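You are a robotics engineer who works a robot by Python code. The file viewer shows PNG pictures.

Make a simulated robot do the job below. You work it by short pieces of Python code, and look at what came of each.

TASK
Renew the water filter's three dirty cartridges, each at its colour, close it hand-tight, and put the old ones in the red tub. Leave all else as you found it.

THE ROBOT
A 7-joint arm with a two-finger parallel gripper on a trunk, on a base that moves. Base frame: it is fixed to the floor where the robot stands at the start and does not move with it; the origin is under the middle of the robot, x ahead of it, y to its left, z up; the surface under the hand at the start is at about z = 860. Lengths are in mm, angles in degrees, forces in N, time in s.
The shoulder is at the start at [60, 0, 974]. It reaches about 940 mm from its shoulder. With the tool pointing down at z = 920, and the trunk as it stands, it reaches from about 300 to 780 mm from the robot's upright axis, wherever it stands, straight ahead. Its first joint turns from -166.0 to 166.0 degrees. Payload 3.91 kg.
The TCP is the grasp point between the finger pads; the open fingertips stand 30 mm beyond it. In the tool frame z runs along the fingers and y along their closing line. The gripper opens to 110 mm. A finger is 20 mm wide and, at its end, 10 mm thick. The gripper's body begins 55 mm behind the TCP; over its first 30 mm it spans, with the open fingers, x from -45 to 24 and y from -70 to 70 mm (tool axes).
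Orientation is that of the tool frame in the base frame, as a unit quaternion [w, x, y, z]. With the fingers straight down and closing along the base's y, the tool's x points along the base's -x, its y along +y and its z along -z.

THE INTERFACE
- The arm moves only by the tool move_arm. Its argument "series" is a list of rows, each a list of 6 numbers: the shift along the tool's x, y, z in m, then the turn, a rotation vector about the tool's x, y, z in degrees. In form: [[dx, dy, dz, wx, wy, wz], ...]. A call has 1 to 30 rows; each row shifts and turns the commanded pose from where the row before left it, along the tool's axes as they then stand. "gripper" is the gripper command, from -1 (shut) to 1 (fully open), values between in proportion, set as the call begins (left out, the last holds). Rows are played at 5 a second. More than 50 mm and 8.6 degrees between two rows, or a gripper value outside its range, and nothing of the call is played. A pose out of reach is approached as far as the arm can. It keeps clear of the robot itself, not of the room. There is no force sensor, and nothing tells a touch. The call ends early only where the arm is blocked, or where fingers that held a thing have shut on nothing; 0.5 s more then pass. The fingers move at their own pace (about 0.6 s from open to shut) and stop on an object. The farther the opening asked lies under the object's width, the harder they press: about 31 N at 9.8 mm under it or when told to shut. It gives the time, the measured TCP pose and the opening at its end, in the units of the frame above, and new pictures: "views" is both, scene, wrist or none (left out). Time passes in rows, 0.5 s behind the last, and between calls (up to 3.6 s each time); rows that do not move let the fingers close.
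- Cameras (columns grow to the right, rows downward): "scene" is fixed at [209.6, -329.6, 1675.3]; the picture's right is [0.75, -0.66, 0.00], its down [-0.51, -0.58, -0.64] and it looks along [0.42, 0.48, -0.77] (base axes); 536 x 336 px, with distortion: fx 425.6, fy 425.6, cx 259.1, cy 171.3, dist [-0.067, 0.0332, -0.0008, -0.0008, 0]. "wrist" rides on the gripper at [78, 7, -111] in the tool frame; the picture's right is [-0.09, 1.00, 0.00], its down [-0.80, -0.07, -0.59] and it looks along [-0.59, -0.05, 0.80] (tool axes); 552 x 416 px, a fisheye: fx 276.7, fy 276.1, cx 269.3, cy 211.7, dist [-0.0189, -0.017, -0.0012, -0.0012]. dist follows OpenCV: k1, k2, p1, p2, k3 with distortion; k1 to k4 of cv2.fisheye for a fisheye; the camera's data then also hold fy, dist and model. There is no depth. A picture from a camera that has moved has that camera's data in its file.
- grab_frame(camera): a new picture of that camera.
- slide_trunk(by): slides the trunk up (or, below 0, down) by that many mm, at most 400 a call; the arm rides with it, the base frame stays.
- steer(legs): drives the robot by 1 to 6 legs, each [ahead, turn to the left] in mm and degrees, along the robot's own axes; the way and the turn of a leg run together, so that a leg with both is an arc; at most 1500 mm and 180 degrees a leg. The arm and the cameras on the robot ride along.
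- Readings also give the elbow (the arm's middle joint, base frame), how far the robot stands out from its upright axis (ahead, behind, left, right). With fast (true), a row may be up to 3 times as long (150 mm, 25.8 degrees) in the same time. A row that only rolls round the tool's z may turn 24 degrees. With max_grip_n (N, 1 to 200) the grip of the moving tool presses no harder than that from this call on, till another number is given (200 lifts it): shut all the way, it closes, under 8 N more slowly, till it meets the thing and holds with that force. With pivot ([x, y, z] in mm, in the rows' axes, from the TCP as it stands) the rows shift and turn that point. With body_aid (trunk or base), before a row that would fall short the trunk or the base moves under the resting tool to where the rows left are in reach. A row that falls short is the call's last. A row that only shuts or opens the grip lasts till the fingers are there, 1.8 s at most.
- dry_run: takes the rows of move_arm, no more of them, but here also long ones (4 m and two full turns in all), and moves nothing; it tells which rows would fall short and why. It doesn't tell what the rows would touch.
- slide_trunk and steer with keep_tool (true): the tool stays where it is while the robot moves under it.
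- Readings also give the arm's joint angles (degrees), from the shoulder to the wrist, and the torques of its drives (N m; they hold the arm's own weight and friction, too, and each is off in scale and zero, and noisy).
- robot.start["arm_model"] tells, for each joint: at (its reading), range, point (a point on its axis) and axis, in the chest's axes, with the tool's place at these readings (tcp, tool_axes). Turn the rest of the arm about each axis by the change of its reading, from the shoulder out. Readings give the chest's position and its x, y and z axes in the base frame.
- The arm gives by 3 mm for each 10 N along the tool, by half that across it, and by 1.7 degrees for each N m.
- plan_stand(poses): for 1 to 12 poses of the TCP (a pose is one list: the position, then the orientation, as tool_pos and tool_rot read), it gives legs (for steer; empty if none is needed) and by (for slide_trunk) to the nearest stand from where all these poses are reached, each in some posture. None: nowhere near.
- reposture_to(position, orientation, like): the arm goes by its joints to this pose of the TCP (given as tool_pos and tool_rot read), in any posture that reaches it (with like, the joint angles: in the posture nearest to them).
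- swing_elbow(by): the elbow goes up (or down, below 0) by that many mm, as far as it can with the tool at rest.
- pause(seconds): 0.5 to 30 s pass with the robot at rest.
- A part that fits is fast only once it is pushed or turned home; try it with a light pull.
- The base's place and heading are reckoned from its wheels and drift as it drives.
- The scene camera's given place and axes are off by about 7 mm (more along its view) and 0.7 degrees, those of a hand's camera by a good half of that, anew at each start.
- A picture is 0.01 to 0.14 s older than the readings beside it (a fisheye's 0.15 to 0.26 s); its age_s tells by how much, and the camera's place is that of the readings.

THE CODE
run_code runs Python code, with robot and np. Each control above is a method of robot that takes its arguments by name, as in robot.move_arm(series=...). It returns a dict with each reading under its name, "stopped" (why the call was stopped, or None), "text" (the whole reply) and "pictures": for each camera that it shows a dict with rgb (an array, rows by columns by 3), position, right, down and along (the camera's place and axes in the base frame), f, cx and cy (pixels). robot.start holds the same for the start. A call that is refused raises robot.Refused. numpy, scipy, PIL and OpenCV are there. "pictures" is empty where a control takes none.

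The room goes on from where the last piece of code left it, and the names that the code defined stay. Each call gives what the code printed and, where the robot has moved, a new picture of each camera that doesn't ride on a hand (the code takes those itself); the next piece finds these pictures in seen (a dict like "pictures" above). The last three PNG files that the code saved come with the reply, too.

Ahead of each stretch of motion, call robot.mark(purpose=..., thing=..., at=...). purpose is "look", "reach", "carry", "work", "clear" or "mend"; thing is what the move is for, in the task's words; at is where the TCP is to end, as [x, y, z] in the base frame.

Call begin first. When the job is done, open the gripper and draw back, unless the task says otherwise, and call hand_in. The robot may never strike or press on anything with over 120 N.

Request:
begin()

```text
The code runs in /workdir/runs/start0.
time_s: 0.0
tool_pos: [342.5, 228.8, 1156.6]
tool_rot: [0.0, 0.0, 1.0, 0.0]
gripper_width: 110.1
joint angles: [-35.4, -4.0, 3.4, 99.1, 0.2, 84.9, 38.8]
joint torques: [0.17, -9.11, 0.46, -7.9, -0.13, 0.1, 0.06]
elbow: [71.0, 9.4, 1356.4]
trunk travel left (down, up): [-419.0, 191.0]
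robot x, y, heading: [-3.3, 0.5, 0.0]
stands out: [397.0, 250.0, 299.0, 258.0]
chest position: [1.1, 1.0, 974.5]
chest axes: [[1.0, 0.0, 0.0], [0.0, 1.0, -0.0001], [0.0, 0.0001, 1.0]]
at 0 s; pictures: scene
```

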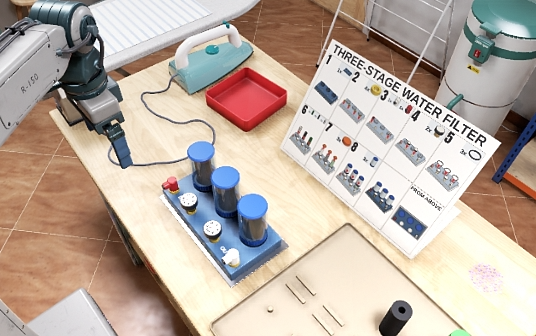

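```python
import numpy as np, cv2
from PIL import Image
print(robot.start.keys())
print(robot.start['text'])
print(robot.start['arm_model'])
s=robot.grab_frame(camera='scene'); w=robot.grab_frame(camera='wrist')
S0=s['pictures']['scene']; W0=w['pictures']['wrist']
print({k:v for k,v in S0.items() if k!='rgb'})
print({k:v for k,v in W0.items() if k!='rgb'})
Image.fromarray(S0['rgb']).resize((1608,1008),Image.LANCZOS).save('s.png')
Image.fromarray(W0['rgb']).resize((1104,832),Image.LANCZOS).save('w.png')
```

```text
dict_keys(['stopped', 'text', 'time_s', 'tool_pos', 'tool_rot', 'gripper_width', 'joint angles', 'joint torques', 'elbow', 'trunk travel left (down, up)', 'robot x, y, heading', 'stands out', 'chest position', 'chest axes', 'pictures', 'arm_model'])
time_s: 0.0
tool_pos: [342.5, 228.8, 1156.6]
tool_rot: [0.0, 0.0, 1.0, 0.0]
gripper_width: 110.1
joint angles: [-35.4, -4.0, 3.4, 99.1, 0.2, 84.9, 38.8]
joint torques: [0.17, -9.11, 0.46, -7.9, -0.13, 0.1, 0.06]
elbow: [71.0, 9.4, 1356.4]
trunk travel left (down, up): [-419.0, 191.0]
robot x, y, heading: [-3.3, 0.5, 0.0]
stands out: [397.0, 250.0, 299.0, 258.0]
chest position: [1.1, 1.0, 974.5]
chest axes: [[1.0, 0.0, 0.0], [0.0, 1.0, -0.0001], [0.0, 0.0001, 1.0]]
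{'at': [-35.43, -3.97, 3.36, 99.11, 0.23, 84.85, 38.76], 'range': [[-164.0, 164.0], [-84.0, 118.0], [-147.0, 147.0], [2.0, 147.0], [-164.0, 164.0], [-115.0, 115.0], [-172.0, 172.0]], 'point': [[60.0, -0.1, -159.9], [60.0, -0.1, 0.1], [53.6, -4.7, 113.8], [67.9, 8.2, 381.8], [157.5, 80.3, 409.4], [342.3, 228.7, 388.0], [342.3, 228.7, 318.0]], 'axis': [[0.0, 0.0001, -1.0], [-0.5797, 0.8148, 0.0001], [-0.0565, -0.0403, 0.9976], [-0.6264, 0.7795, -0.004], [0.7766, 0.6236, -0.0896], [-0.6261, 0.7797, 0.0001], [0.0, 0.0001, -1.0]], 'slides': [False, False, False, False, False, False, False], 'tcp': [342.3, 228.7, 183.0], 'tool_axes': [[-1.0, -0.0001, 0.0], [-0.0001, 1.0, 0.0001], [0.0, 0.0001, -1.0]]}
{'position': array([ 209.6, -329.6, 1675.3]), 'right': array([ 0.7541, -0.6567,  0.    ]), 'down': array([-0.5059, -0.5809, -0.6377]), 'along': array([ 0.4188,  0.4809, -0.7703]), 'f': 425.6, 'cx': 259.1, 'cy': 171.3, 'fy': 425.6, 'dist': array([-0.067 ,  0.0332, -0.0008, -0.0008,  0.    ]), 'model': 'radial', 'age_s': 0.09}
{'position': array([ 264.1,  236.3, 1266.7]), 'right': array([ 8.780e-02,  9.961e-01, -3.000e-04]), 'down': array([ 0.8013, -0.0704,  0.5942]), 'along': array([ 0.5919, -0.0525, -0.8043]), 'f': 276.7, 'cx': 269.3, 'cy': 211.7, 'fy': 276.1, 'dist': array([-0.0189, -0.017 , -0.0012, -0.0012]), 'model': 'fisheye', 'age_s': 0.194}
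at 0 s; pictures: s.png, w.png
```

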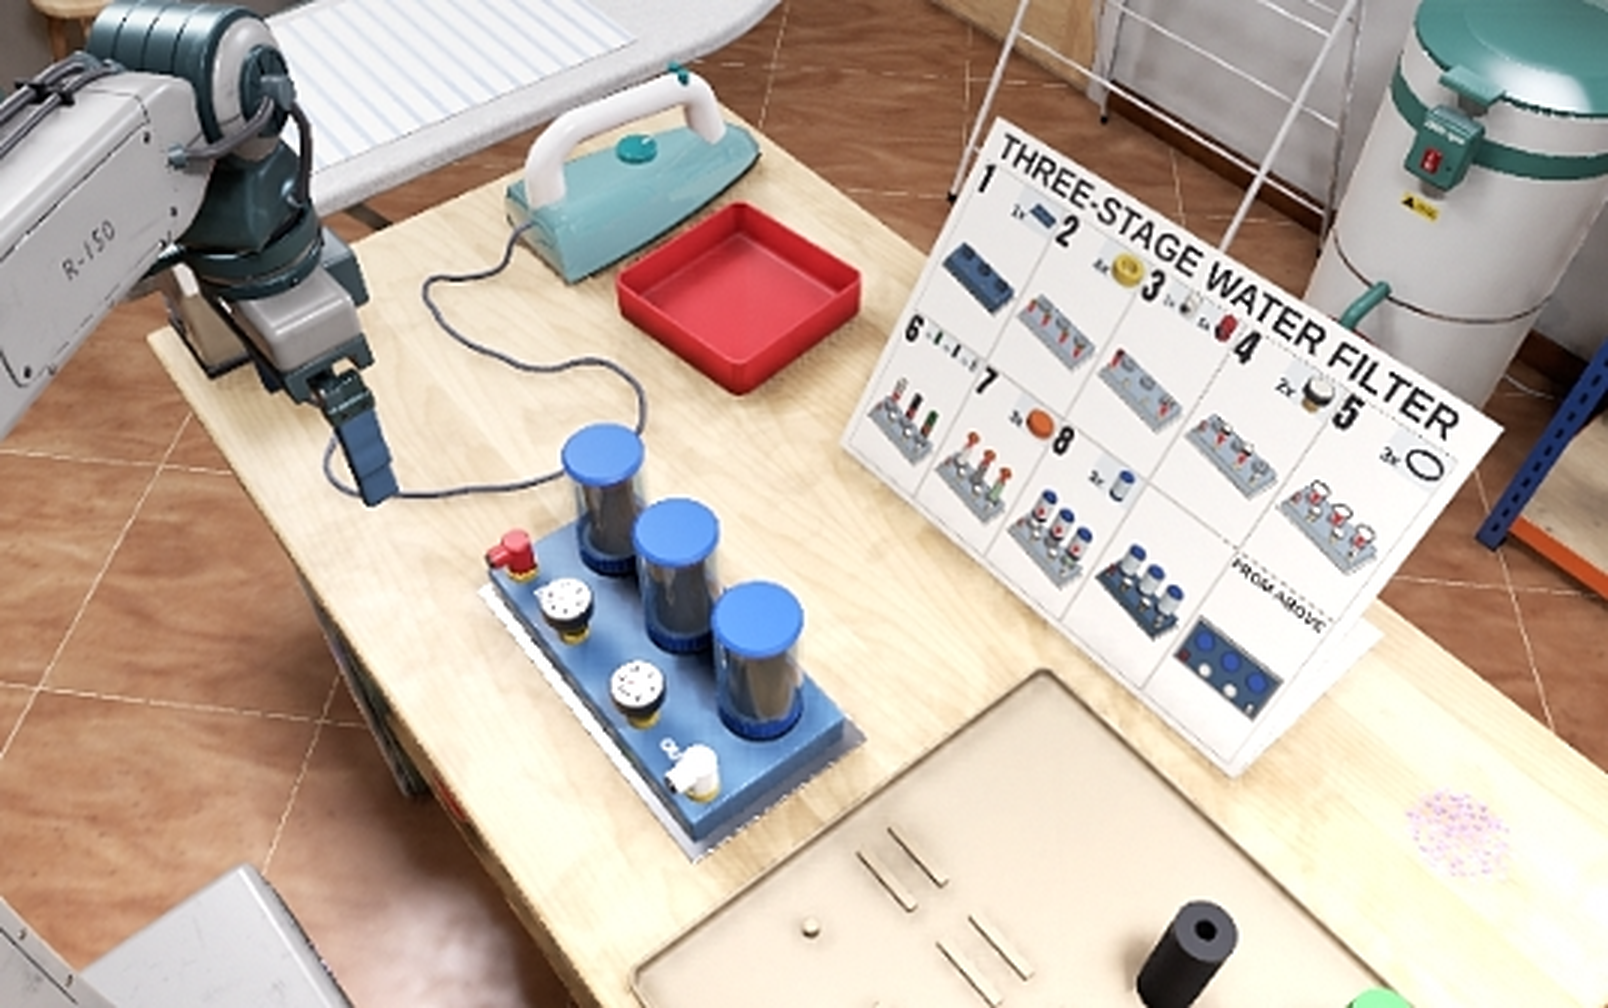

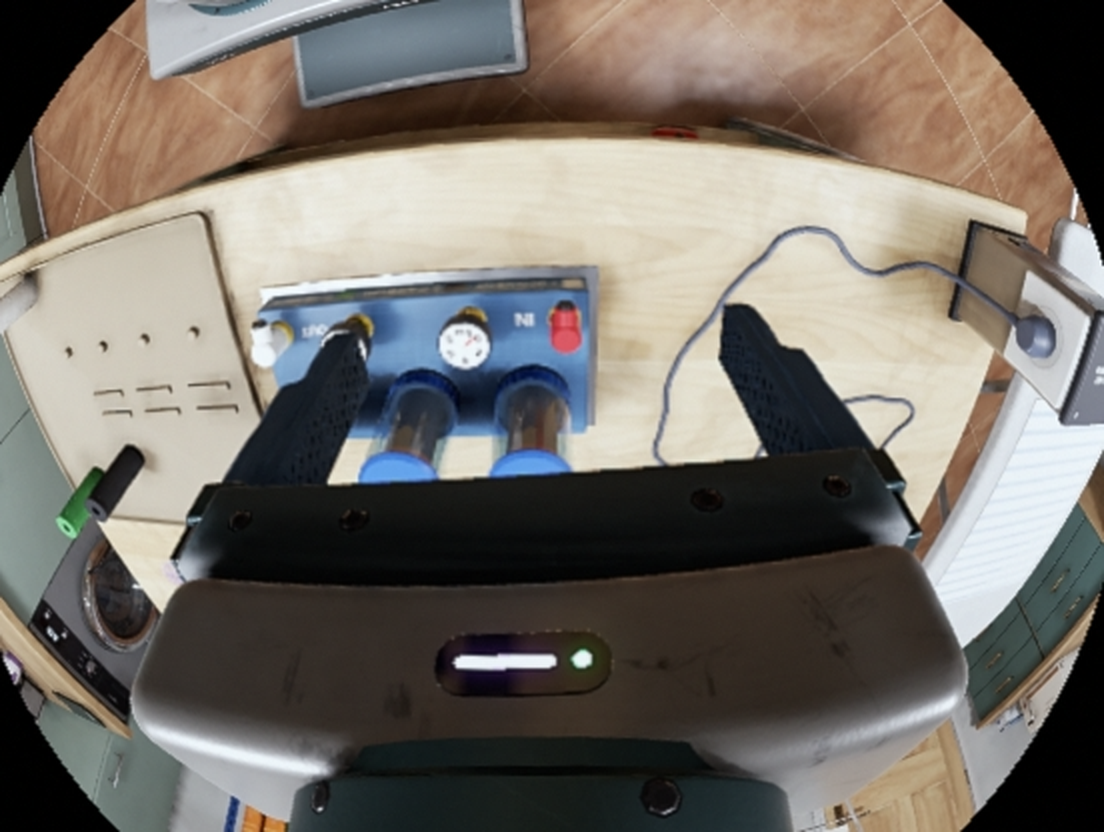

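```python
from scipy.spatial.transform import Rotation as Rot
def K(c): return np.array([[c['f'],0,c['cx']],[0,c['fy'],c['cy']],[0,0,1.]])
def Rc(c): return np.array([c['right'],c['down'],c['along']]).T
def ray(c,uv):
    p=np.array(uv,float).reshape(-1,1,2)
    if c['model']=='fisheye':
        x=(p[:,0,0]-c['cx'])/c['f']; y=(p[:,0,1]-c['cy'])/c['fy']
        td=np.hypot(x,y); t=td.copy(); k=c['dist']
        for i in range(30):
            f=t*(1+k[0]*t**2+k[1]*t**4+k[2]*t**6+k[3]*t**8)-td
            df=1+3*k[0]*t**2+5*k[1]*t**4+7*k[2]*t**6+9*k[3]*t**8
            t=t-f/df
        s=np.sin(t)/np.maximum(td,1e-9)
        d=np.stack([x*s,y*s,np.cos(t)],1)
    else:
        n=cv2.undistortPoints(p,K(c),np.array(c['dist'])).reshape(-1,2)
        d=np.c_[n,np.ones(len(n))]
    d=d@Rc(c).T
    d/=np.linalg.norm(d,axis=1)[:,None]
    return d if np.ndim(uv)>1 else d[0]
def onz(c,uv,z):
    d=ray(c,uv); P=np.array(c['position'])
    return P+d*((z-P[2])/d[...,2])[...,None]
def proj(c,X):
    X=np.array(X,float); q=(X.reshape(-1,3)-c['position'])@np.linalg.inv(Rc(c)).T
    if c['model']=='fisheye':
        r=np.hypot(q[:,0],q[:,1]); t=np.arctan2(r,q[:,2]); k=c['dist']
        td=t*(1+k[0]*t**2+k[1]*t**4+k[2]*t**6+k[3]*t**8)
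        uv=np.stack([c['cx']+c['f']*td*q[:,0]/np.maximum(r,1e-9),c['cy']+c['fy']*td*q[:,1]/np.maximum(r,1e-9)],1)
    else:
        uv=cv2.projectPoints(q.reshape(-1,1,3),np.zeros(3),np.zeros(3),K(c),np.array(c['dist']))[0].reshape(-1,2)
    return uv if X.ndim>1 else uv[0]
def tri(obs):
    A=np.zeros((3,3));b=np.zeros(3)
    for c,uv in obs:
        d=ray(c,uv);M=np.eye(3)-np.outer(d,d);A+=M;b+=M@c['position']
    X=np.linalg.solve(A,b)
    return X,[np.round(proj(c,X)-uv,1) for c,uv in obs]
def crop(c,box,sc,name,grid=0):
    im=c['rgb'] if isinstance(c,dict) else c
    x0,y0,x1,y1=box
    a=cv2.resize(np.ascontiguousarray(im[y0:y1,x0:x1]),None,fx=sc,fy=sc,interpolation=cv2.INTER_CUBIC)
    if grid:
        for x in range((x0+grid-1)//grid*grid,x1,grid):
            X=int((x-x0+.5)*sc); cv2.line(a,(X,0),(X,8),(255,255,0),1); cv2.putText(a,str(x),(X-10,20),0,.4,(255,0,255),1)
            for y in range((y0+grid-1)//grid*grid,y1,grid):
                cv2.circle(a,(X,int((y-y0+.5)*sc)),1,(255,0,255),-1)
        for y in range((y0+grid-1)//grid*grid,y1,grid):
            Y=int((y-y0+.5)*sc); cv2.line(a,(0,Y),(8,Y),(255,255,0),1); cv2.putText(a,str(y),(10,Y+4),0,.4,(255,0,255),1)
    if name: Image.fromarray(a).save(name)
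    return a
def avg(cam,n=8):
    fr=[robot.grab_frame(camera=cam)['pictures'][cam] for i in range(n)]
    c=dict(fr[-1]); c['rgb']=np.mean([f['rgb'].astype(float) for f in fr],0).round().astype(np.uint8)
    return c
t=robot.grab_frame(camera='scene'); print(t['time_s'], np.abs(t['pictures']['scene']['rgb'].astype(int)-S0['rgb']).mean())
crop(S0,(275,35,505,265),6,'a.png',20)
crop(S0,(150,130,300,295),8,'b.png',10)
crop(W0,(0,90,320,290),5,'c.png',20)
```

```text
Traceback (most recent call last):
  File "code2", line 57, in <module>
    t=robot.grab_frame(camera='scene'); print(t['time_s'], np.abs(t['pictures']['scene']['rgb'].astype(int)-S0['rgb']).mean())
                                              ~^^^^^^^^^^
KeyError: 'time_s'
at 0 s; pictures: none, as the robot has not moved
```

```python
print(t.keys(), t['text'], np.abs(t['pictures']['scene']['rgb'].astype(int)-S0['rgb']).mean())
S0=avg('scene');W0=avg('wrist')
crop(S0,(275,35,505,265),6,'a.png',0)
crop(S0,(150,130,300,295),8,'b.png',10)
crop(W0,(0,90,320,290),5,'c.png',20)
```

```text
dict_keys(['stopped', 'text', 'taken', 'pictures']) taken 0.8115375503435205
at 0 s; pictures: a.png, b.png, c.png
```

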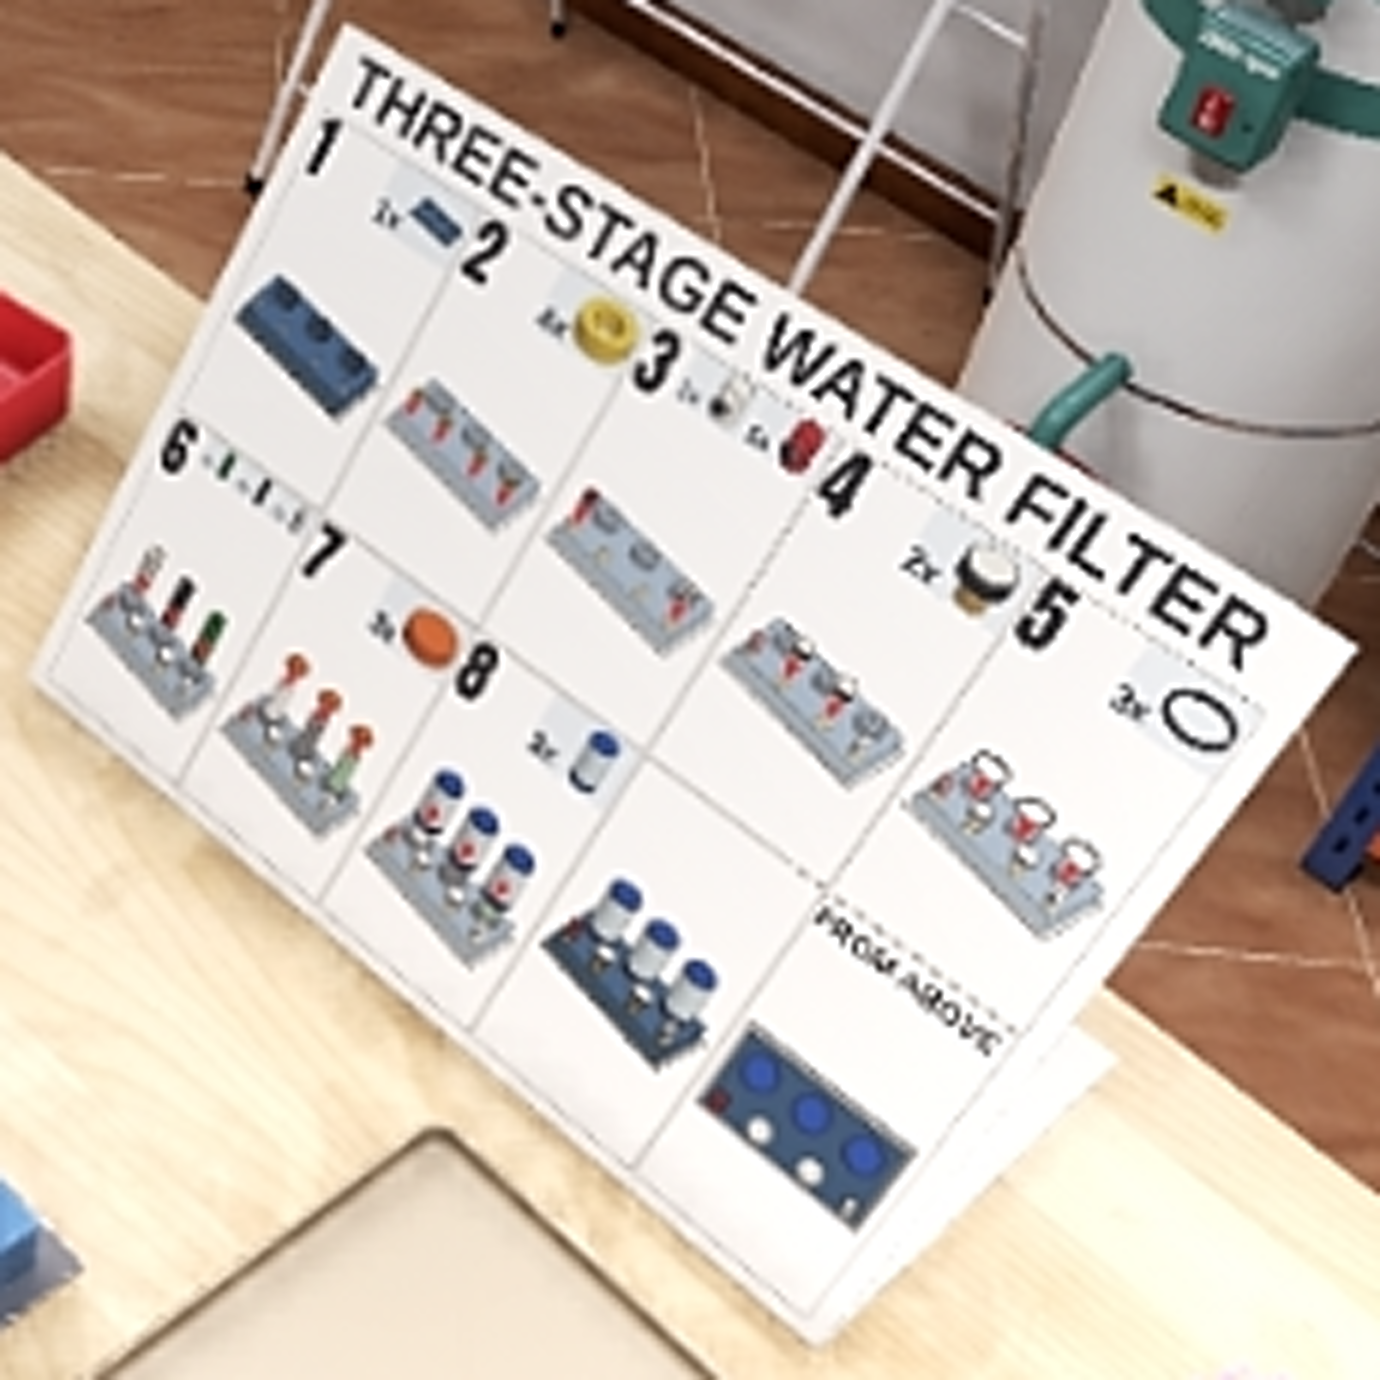

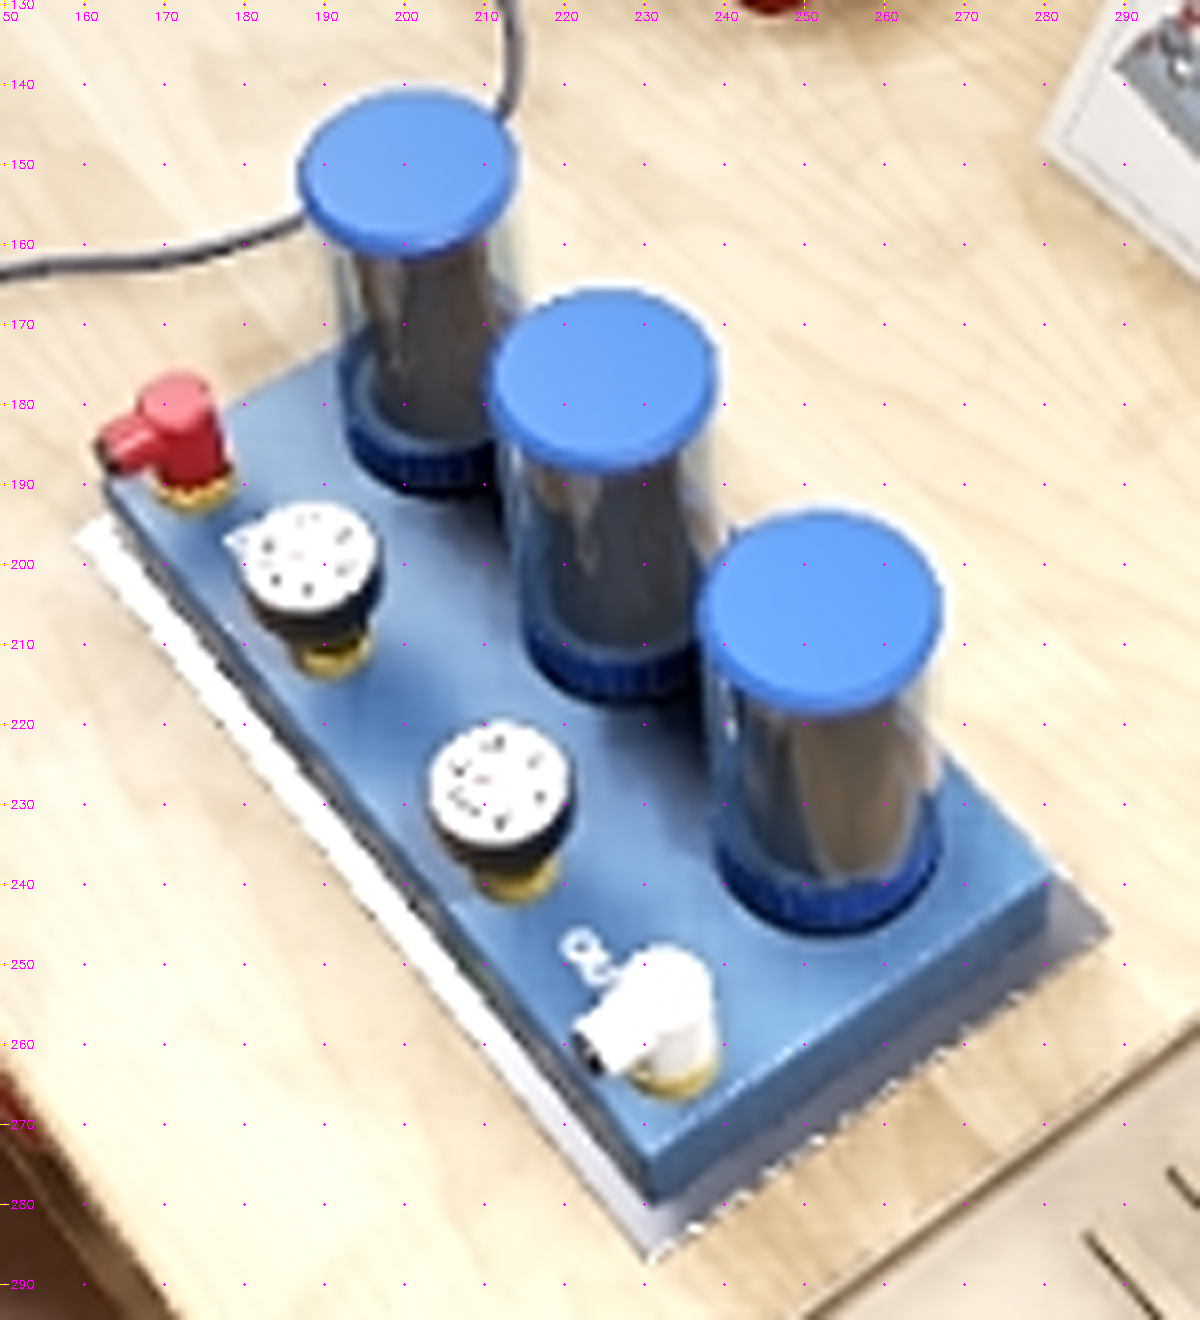

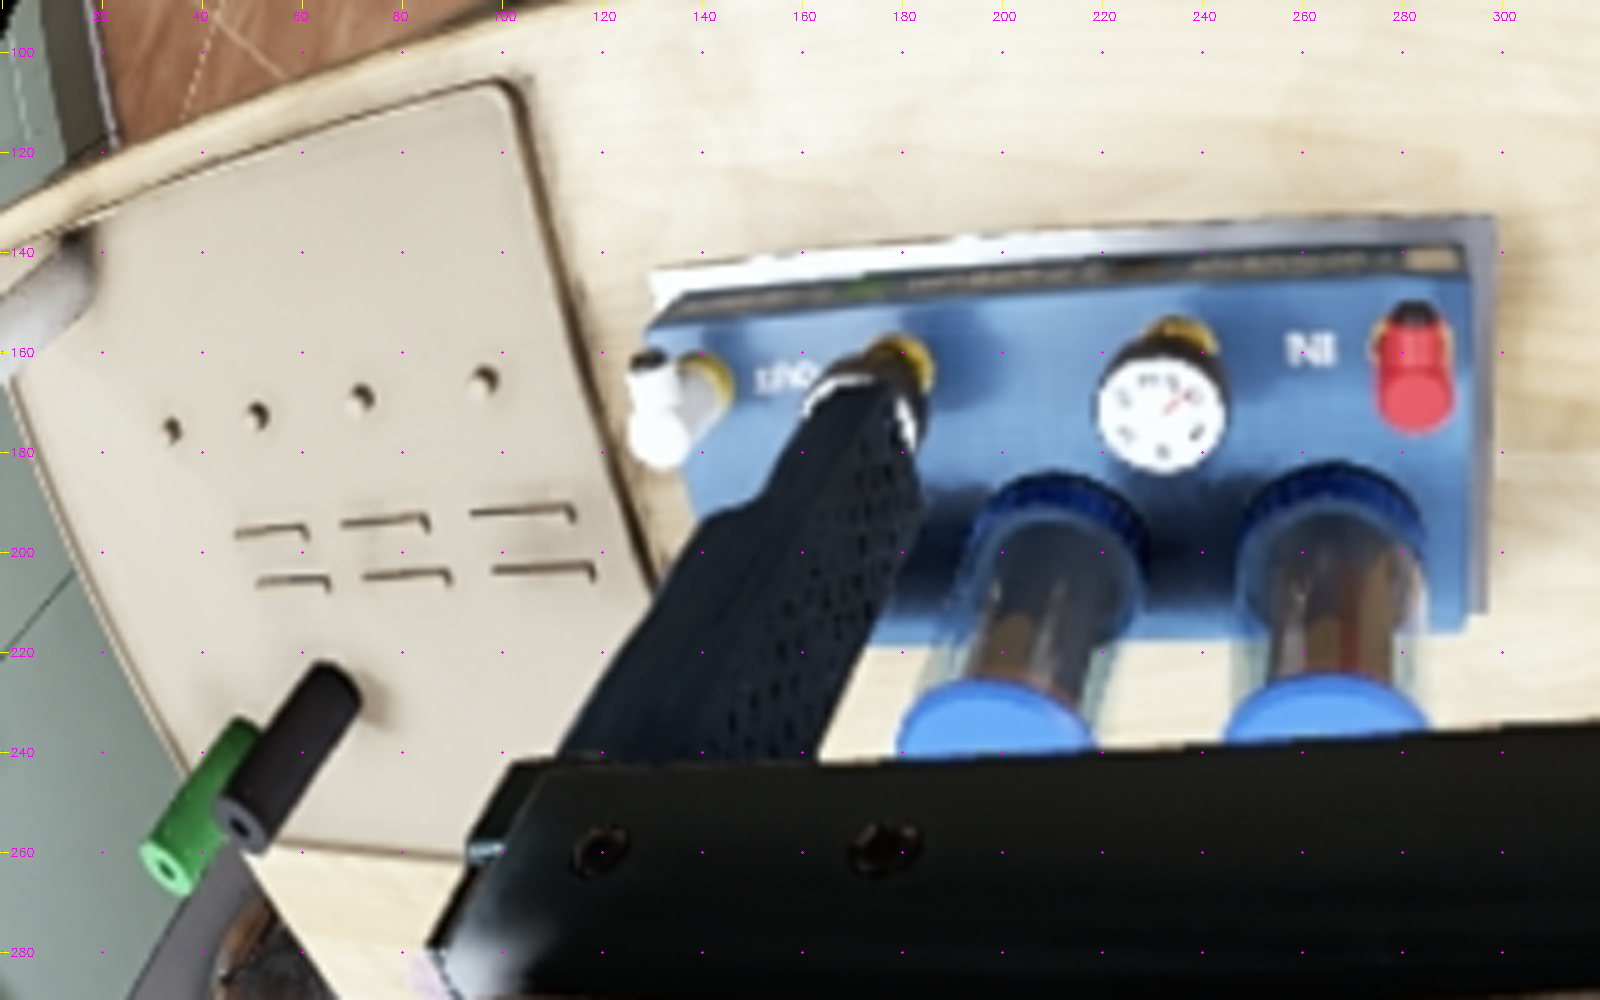

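```python
np.set_printoptions(precision=1,suppress=True,linewidth=150)
def B(x,y): return (150+x/8-.5,130+y/8-.5)
def C(x,y): return (x/5-.5,90+y/5-.5)
pairs={'red top':(B(176,398),C(1415,403)),'gauge1':(B(308,557),C(1161,414)),'white top':(B(668,980),C(660,441)),
'plate fl':(B(75,540),C(1496,215)),'plate fr':(B(652,1262),C(650,270)),'blue fr':(B(652,1152),C(645,329)),'blue fl':(B(103,482),C(1470,275)),
'peg':((810/3-.5,928/3-.5),C(483,382)),'black top':((1205/3-.5,930/3-.5),C(240,827))}
for k,(a,b) in pairs.items(): print(k,*tri([(S0,a),(W0,b)]))
for k,uv in {'h1':B(407,166),'h2':B(603,374),'h3':B(820,604)}.items():
    print(k,[onz(S0,uv,z) for z in (980,990,1000,1010)])
for k,uv in {'plate br':B(1112,932),'tub':(740/3,393/3),'board l':(843/3,445/3),'board r':(1235/3,778/3),'tray1':(1043/3,665/3),'tray2':(628/3,975/3)}.items(): print(k,onz(S0,uv,860))
src=np.float32([[345,25],[1358,650],[820,1345],[32,683]])/6+np.float32([274.5,34.5])
H=cv2.getPerspectiveTransform(src,np.float32([[0,0],[1600,0],[1600,1000],[0,1000]]))
Image.fromarray(cv2.warpPerspective(S0['rgb'],H,(1600,1000),flags=cv2.INTER_CUBIC)).save('a.png')
def topview(c,z,xr,yr,sc,name,grid=50):
    xs=np.arange(xr[1],xr[0],-1/sc); ys=np.arange(yr[1],yr[0],-1/sc)
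    Y,X=np.meshgrid(ys,xs); P=np.stack([X,Y,np.full_like(X,z)],-1).reshape(-1,3)
    uv=proj(c,P).reshape(len(xs),len(ys),2).astype(np.float32)
    a=cv2.remap(c['rgb'],uv[...,0],uv[...,1],cv2.INTER_CUBIC)
    if grid:
      for x in range(-(-int(xr[0])//grid)*grid,int(xr[1]),grid):
        cv2.putText(a,str(x),(2,int((xr[1]-x)*sc)+4),0,.4,(255,0,255),1)
        for y in range(-(-int(yr[0])//grid)*grid,int(yr[1]),grid):
            cv2.circle(a,(int((yr[1]-y)*sc),int((xr[1]-x)*sc)),2,(255,0,255),-1)
            cv2.putText(a,str(y),(int((yr[1]-y)*sc)-12,12),0,.4,(255,0,255),1)
    if name: Image.fromarray(a).save(name)
    return a
topview(S0,860,(250,950),(-500,600),1.3,'b.png')
topview(W0,860,(250,950),(-600,600),1.3,'c.png')
```

```text
red top [444.5 239.7 936.2] [array([-1.1,  1.8]), array([1.1, 3.3])]
gauge1 [440.7 170.4 937.4] [array([-1.2,  1.8]), array([1. , 3.2])]
white top [434.6  11.5 931.3] [array([-1.7,  2.2]), array([0.9, 3.3])]
plate fl [415.6 268.6 868. ] [array([-0.9,  1.2]), array([0.5, 2.2])]
plate fr [402.4 -15.9 861.2] [array([-1.8,  2. ]), array([0.7, 2.9])]
blue fr [412.6  -5.4 892.5] [array([-1.9,  2.3]), array([0.8, 3.4])]
blue fl [424.1 258.3 897.3] [array([-1.2,  1.6]), array([0.8, 3.1])]
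peg [ 429.9 -102.7  866.4] [array([-1.7,  2.1]), array([0.7, 2.6])]
black top [ 571.7 -282.6  962.2] [array([-1.7,  3.3]), array([1. , 2.7])]
h1 [array([529.3, 235.5, 980. ]), array([524.7, 227.3, 990. ]), array([ 520.1,  219.2, 1000. ]), array([ 515.5,  211.1, 1010. ])]
h2 [array([524.5, 141.5, 980. ]), array([520. , 134.7, 990. ]), array([ 515.5,  128. , 1000. ]), array([ 510.9,  121.2, 1010. ])]
h3 [array([519.7,  48.1, 980. ]), array([515.3,  42.6, 990. ]), array([ 510.8,   37.2, 1000. ]), array([ 506.4,   31.8, 1010. ])]
plate br [562.5 -21.8 860. ]
tub [720.3 307.9 860. ]
board l [746.9 200.5 860. ]
board r [ 738.6 -220.5  860. ]
tray1 [707.1 -65.  860. ]
tray2 [327.8 -47.9 860. ]
at 0 s; pictures: a.png, b.png, c.png
```

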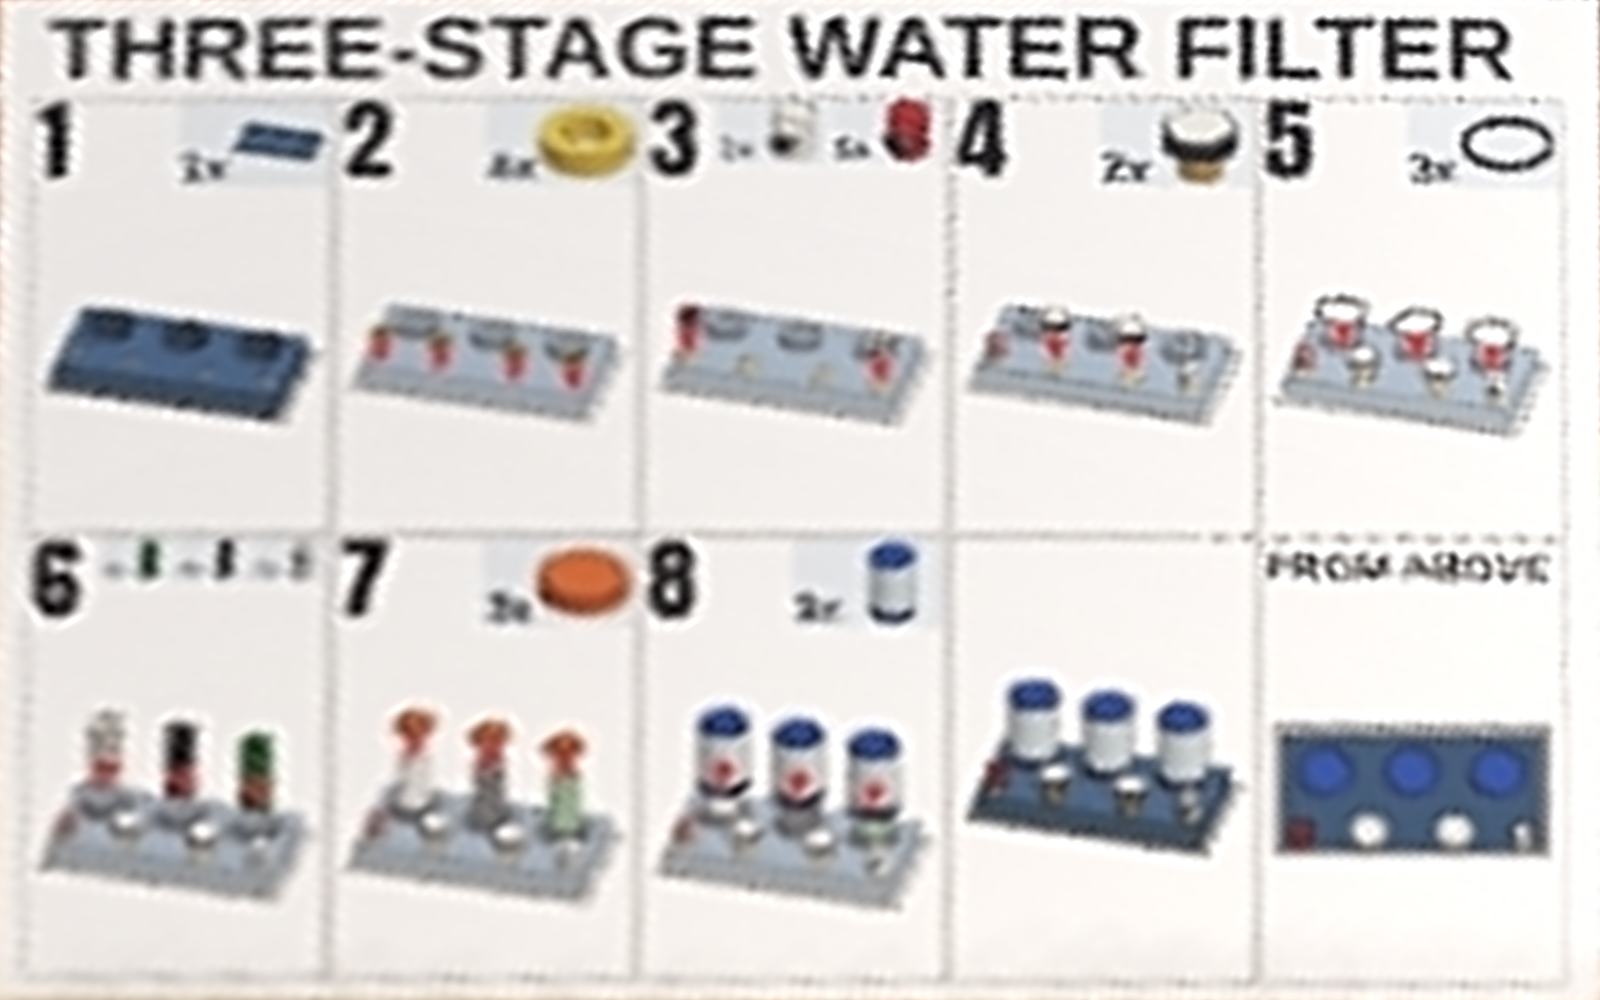

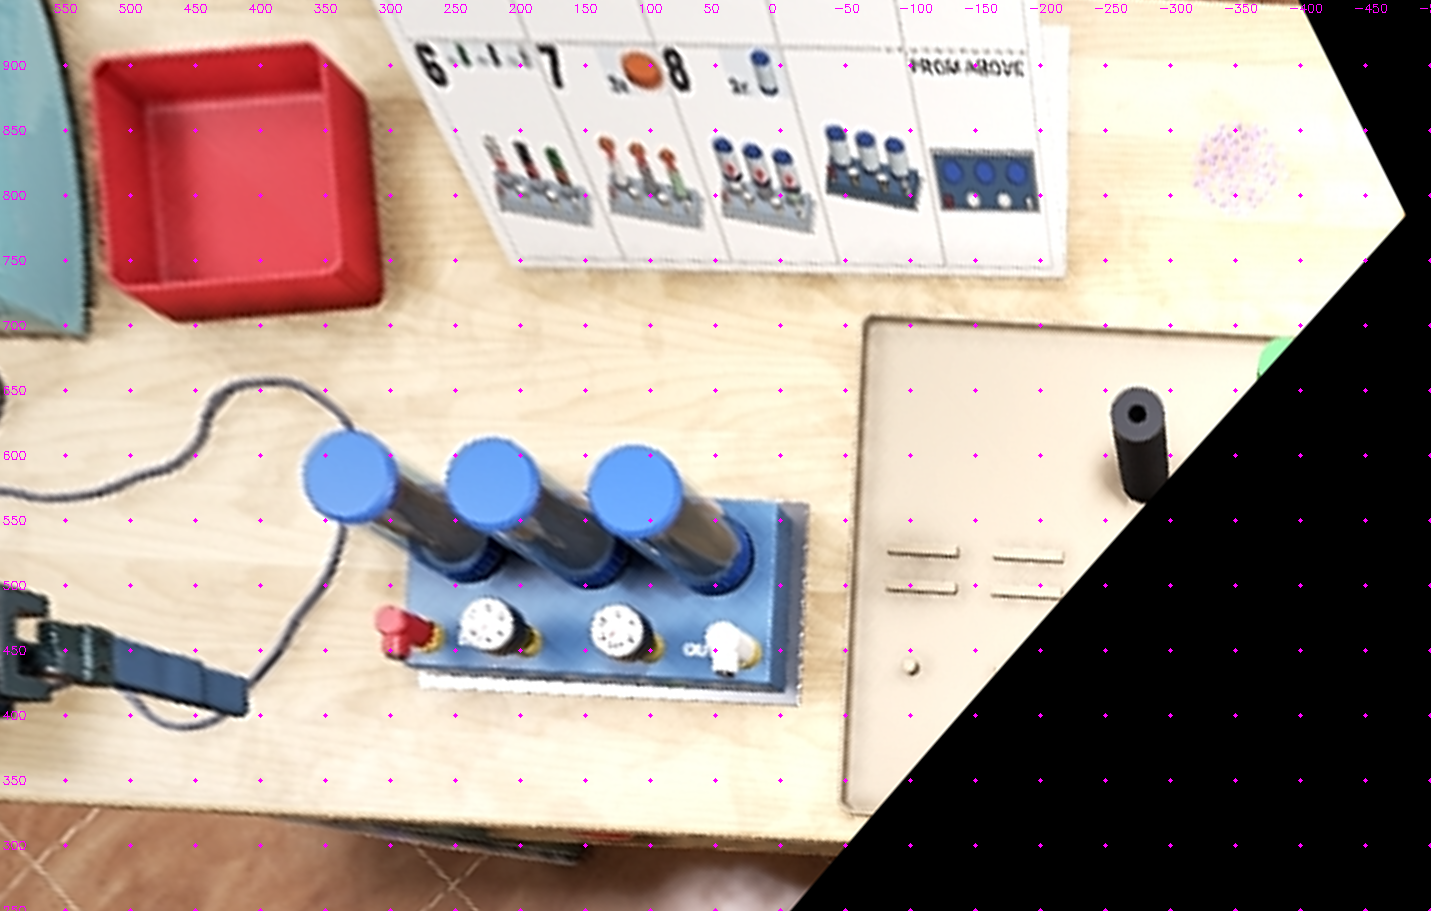

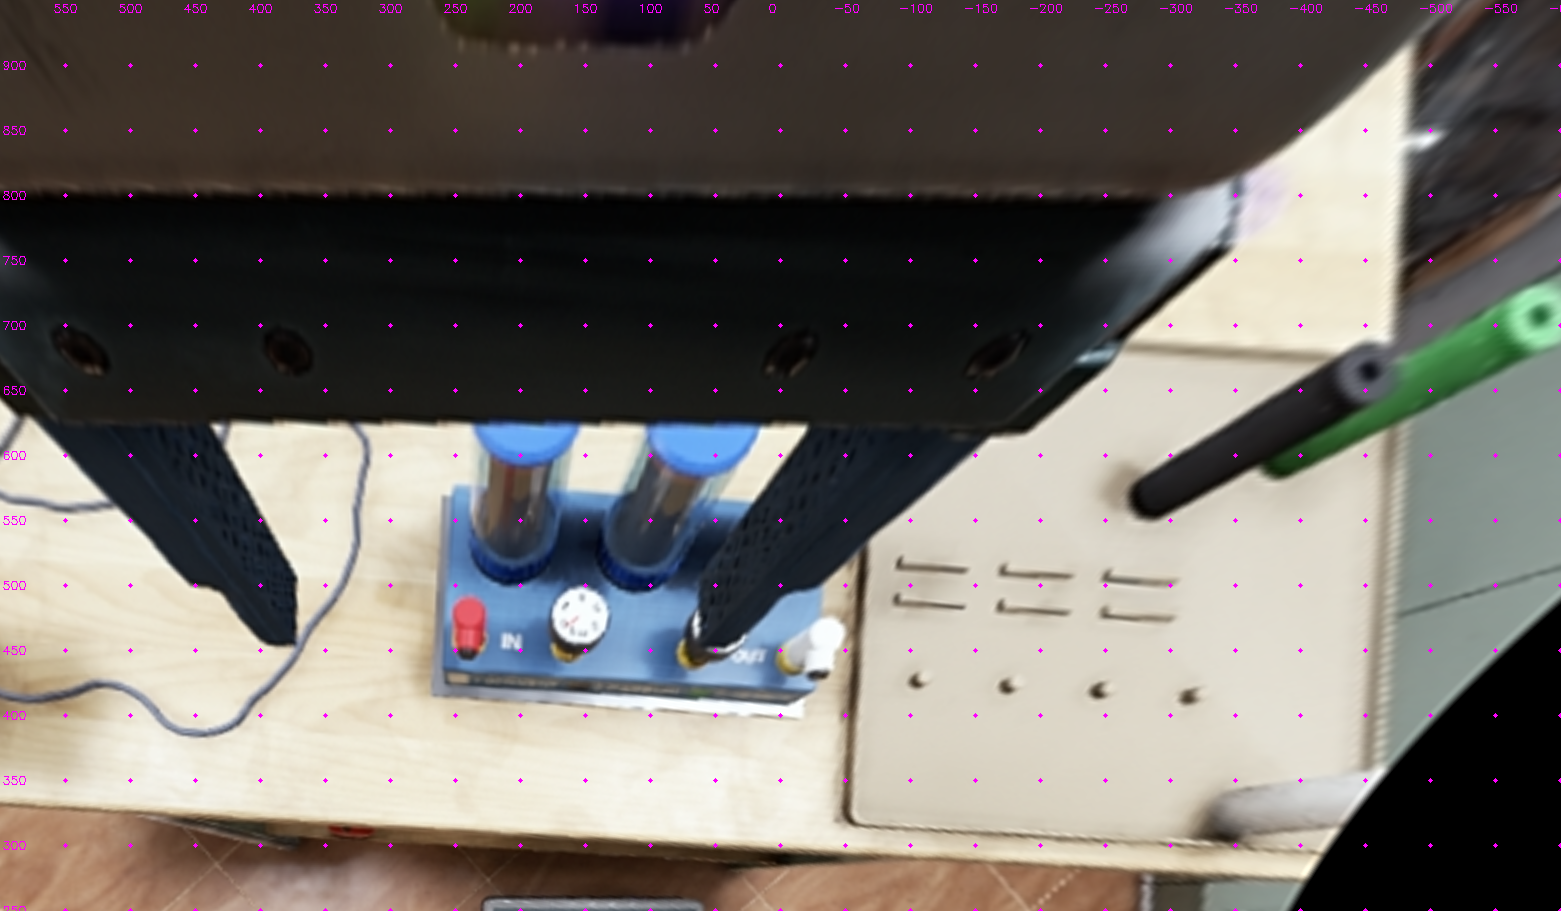

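```python
for z in (990,1000,1010,1020): print(z,onz(W0,C(1328,745),z),onz(W0,C(995,750),z),onz(W0,C(1328,675),z))
def q2R(q): return Rot.from_quat([q[1],q[2],q[3],q[0]])
def R2q(R): x=R.as_quat(); return [x[3],x[0],x[1],x[2]]
RD=q2R([0,0,1,0])
def RY(yaw): return Rot.from_euler('z',yaw,degrees=True)*RD
def yaw_of(R):
    M=(R*RD.inv()).as_matrix(); return np.degrees(np.arctan2(M[1,0]-M[0,1],M[0,0]+M[1,1]))
class St: pass
st=St(); st.p=np.array([342.5,228.8,1156.6]); st.yaw=0.; st.last=robot.start
LOG=[]; WV=[]
def plan(wps,v=40,w=8.2,blend=30,acc=14,vend=None):
    # wps: [x,y,z,yaw]; rounded corners, eased ends
    P=[np.r_[st.p,st.yaw]]+[np.array(x,float) for x in wps]
    sc=np.array([1,1,1,v/w])
    def ln(d): d=d*sc; return max(np.linalg.norm(d[:3]),abs(d[3]))
    pts=[P[0]]
    for i in range(1,len(P)-1):
        a,b,c=P[i-1],P[i],P[i+1]
        la,lc=ln(b-a),ln(c-b)
        bl=blend[i-1] if np.ndim(blend) else blend
        ra=min(bl,la*(0.5 if i>1 else .9)); rc=min(bl,lc*(0.5 if i<len(P)-2 else .9))
        A=b+(a-b)*ra/max(la,1e-9); Cc=b+(c-b)*rc/max(lc,1e-9)
        for t in np.linspace(0,1,12): pts.append((1-t)**2*A+2*t*(1-t)*b+t*t*Cc)
    pts.append(P[-1]); pts=np.array(pts)
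    s=np.r_[0,np.cumsum([ln(d) for d in np.diff(pts,axis=0)])]; L=s[-1]
    a2=vend or acc
    n=1
    while True:
        k=np.arange(n); sp=np.minimum(np.minimum((k+1)*acc,(n-k)*a2),v)
        if sp.sum()>=L-1e-9: break
        n+=1
    ss=np.cumsum(sp)/sp.sum()*L
    return np.stack([np.interp(ss,s,pts[:,j]) for j in range(4)],1)
def rows_of(T,p=None,yaw=None):
    p=st.p.copy() if p is None else np.array(p,float); yaw=st.yaw if yaw is None else yaw; rows=[]
    for t in T:
        d=RY(yaw).inv().apply(np.array(t[:3])-p)/1000
        d[np.abs(d)<1e-9]=0
        rows.append([float(x) for x in d]+[0.,0.,float(-(t[3]-yaw))]); p=np.array(t[:3],float); yaw=t[3]
    return rows
def rep(r):
    R=q2R(r['tool_rot']); dy=(yaw_of(R)-st.yaw+180)%360-180
    tilt=R.apply([0,0,1])[:2]*57.3
    print('t',r['time_s'],'pos',r['tool_pos'],'err',np.array(r['tool_pos'])-st.p,'yaw %.1f dyaw %.2f'%(st.yaw,dy),'tilt %.2f %.2f'%tuple(tilt),'w',r['gripper_width'],'stop',r['stopped'])
    print('   q',r['joint angles'],'tq',r['joint torques'])
def play(T,grip=None,pic=True,quiet=False,**kw):
    T=np.array(T,float)
    for i in range(0,len(T),30):
        Ti=T[i:i+30]; a=dict(series=rows_of(Ti),**kw)
        if grip is not None: a['gripper']=float(np.clip(grip/55-1,-1,1))
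        r=robot.move_arm(**a); st.last=r
        st.p=Ti[-1,:3].copy(); st.yaw=float(Ti[-1,3])
        LOG.append((st.p.copy(),st.yaw,{k:v for k,v in r.items() if k!='pictures'}))
        if not quiet: rep(r)
        if r['stopped']:
            print(r['text']); raise RuntimeError('stopped: '+str(r['stopped']))
    if pic: snap()
    return r
def snap(n=4):
    c=avg('wrist',n); c['tp']=np.array(st.last['tool_pos']); c['tq']=st.last['tool_rot']; c['cp']=st.p.copy(); c['cyaw']=st.yaw; c['w']=st.last['gripper_width']
    WV.append(c); return c
def go(wps,grip=None,pic=True,kw={},**k): return play(plan(wps,**k),grip,pic,**kw)
def show(i=-1,name='w.png',sc=2,box=(0,0,552,416),grid=0): crop(WV[i],box,sc,name,grid)
W0['tp']=st.p.copy();W0['tq']=[0,0,1,0];W0['cp']=st.p.copy();W0['cyaw']=0;W0['w']=110; WV.append(W0)
print(robot.dry_run(series=rows_of([[514,212,1065,-135],[514,212,1000,-135],[514,212,1000,0],[514,212,1000,100],[514,212,1000,185],[514,212,1130,185]]))['text'])
print(robot.dry_run(series=rows_of([[514,212,1100,0],[790,390,1060,0],[790,390,960,0]]))['text'])
print(robot.dry_run(series=rows_of([[514,212,1100,0],[330,-350,1060,0],[330,-350,950,0],[590,-385,950,0]]))['text'])
```

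```text
990 [512.  208.7 990. ] [506.9 116.5 990. ] [487.7 211.  990. ]
1000 [ 503.   209.7 1000. ] [ 498.1  120.8 1000. ] [ 479.6  212.  1000. ]
1010 [ 494.   210.7 1010. ] [ 489.3  125.1 1010. ] [ 471.6  212.9 1010. ]
1020 [ 485.1  211.7 1020. ] [ 480.6  129.4 1020. ] [ 463.5  213.8 1020. ]
every row is in reach
would fall short: row 2, 3 (row 2: the arm is stretched; short by 165.0 mm and 0.0 degrees; no clear posture reaches the last pose from here; it does with the base 200.0 mm ahead and 0.0 to the left and the trunk moved by 150.0; with body_aid the robot looks for a place from which the rows are in reach)
every row is in reach
at 0 s; pictures: scene
```

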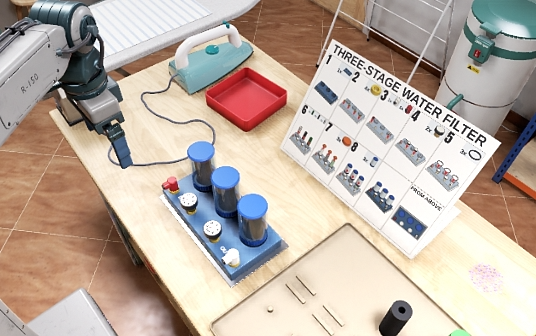

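```python
robot.mark(purpose='reach',thing='first filter housing',at=[510,211,995])
go([[430,220,1135,-50]])
go([[485,214,1105,-95]])
go([[510,211,1060,-132]],grip=80)
show(-3,'a.png');show(-2,'b.png');show(-1,'c.png')
```

```text
t 2.2 pos [430.7, 218.9, 1136.0] err [ 0.7 -1.1  1. ] yaw -50.0 dyaw -0.05 tilt 0.00 0.00 w 110.1 stop None
   q [-31.0, 6.2, -0.4, 91.0, 0.0, 82.9, 80.6] tq [0.33, -13.21, 0.45, -7.8, -0.05, 0.08, 0.01]
t 4.2 pos [484.7, 213.4, 1105.4] err [-0.3 -0.6  0.4] yaw -95.0 dyaw -0.11 tilt 0.16 -0.01 w 110.1 stop None
   q [-31.2, 13.4, -5.6, 86.8, 1.3, 79.9, 120.7] tq [0.22, -15.2, 0.09, -7.84, -0.14, 0.03, 0.03]
t 6.1 pos [509.3, 210.9, 1060.8] err [-0.7 -0.1  0.8] yaw -132.0 dyaw 0.16 tilt 0.01 0.26 w 79.8 stop None
   q [-33.4, 17.5, -10.8, 88.8, 3.6, 73.9, 153.9] tq [0.39, -16.87, -0.09, -7.67, -0.1, 0.04, 0.0]
at 6 s; pictures: scene, a.png, b.png, c.png
```

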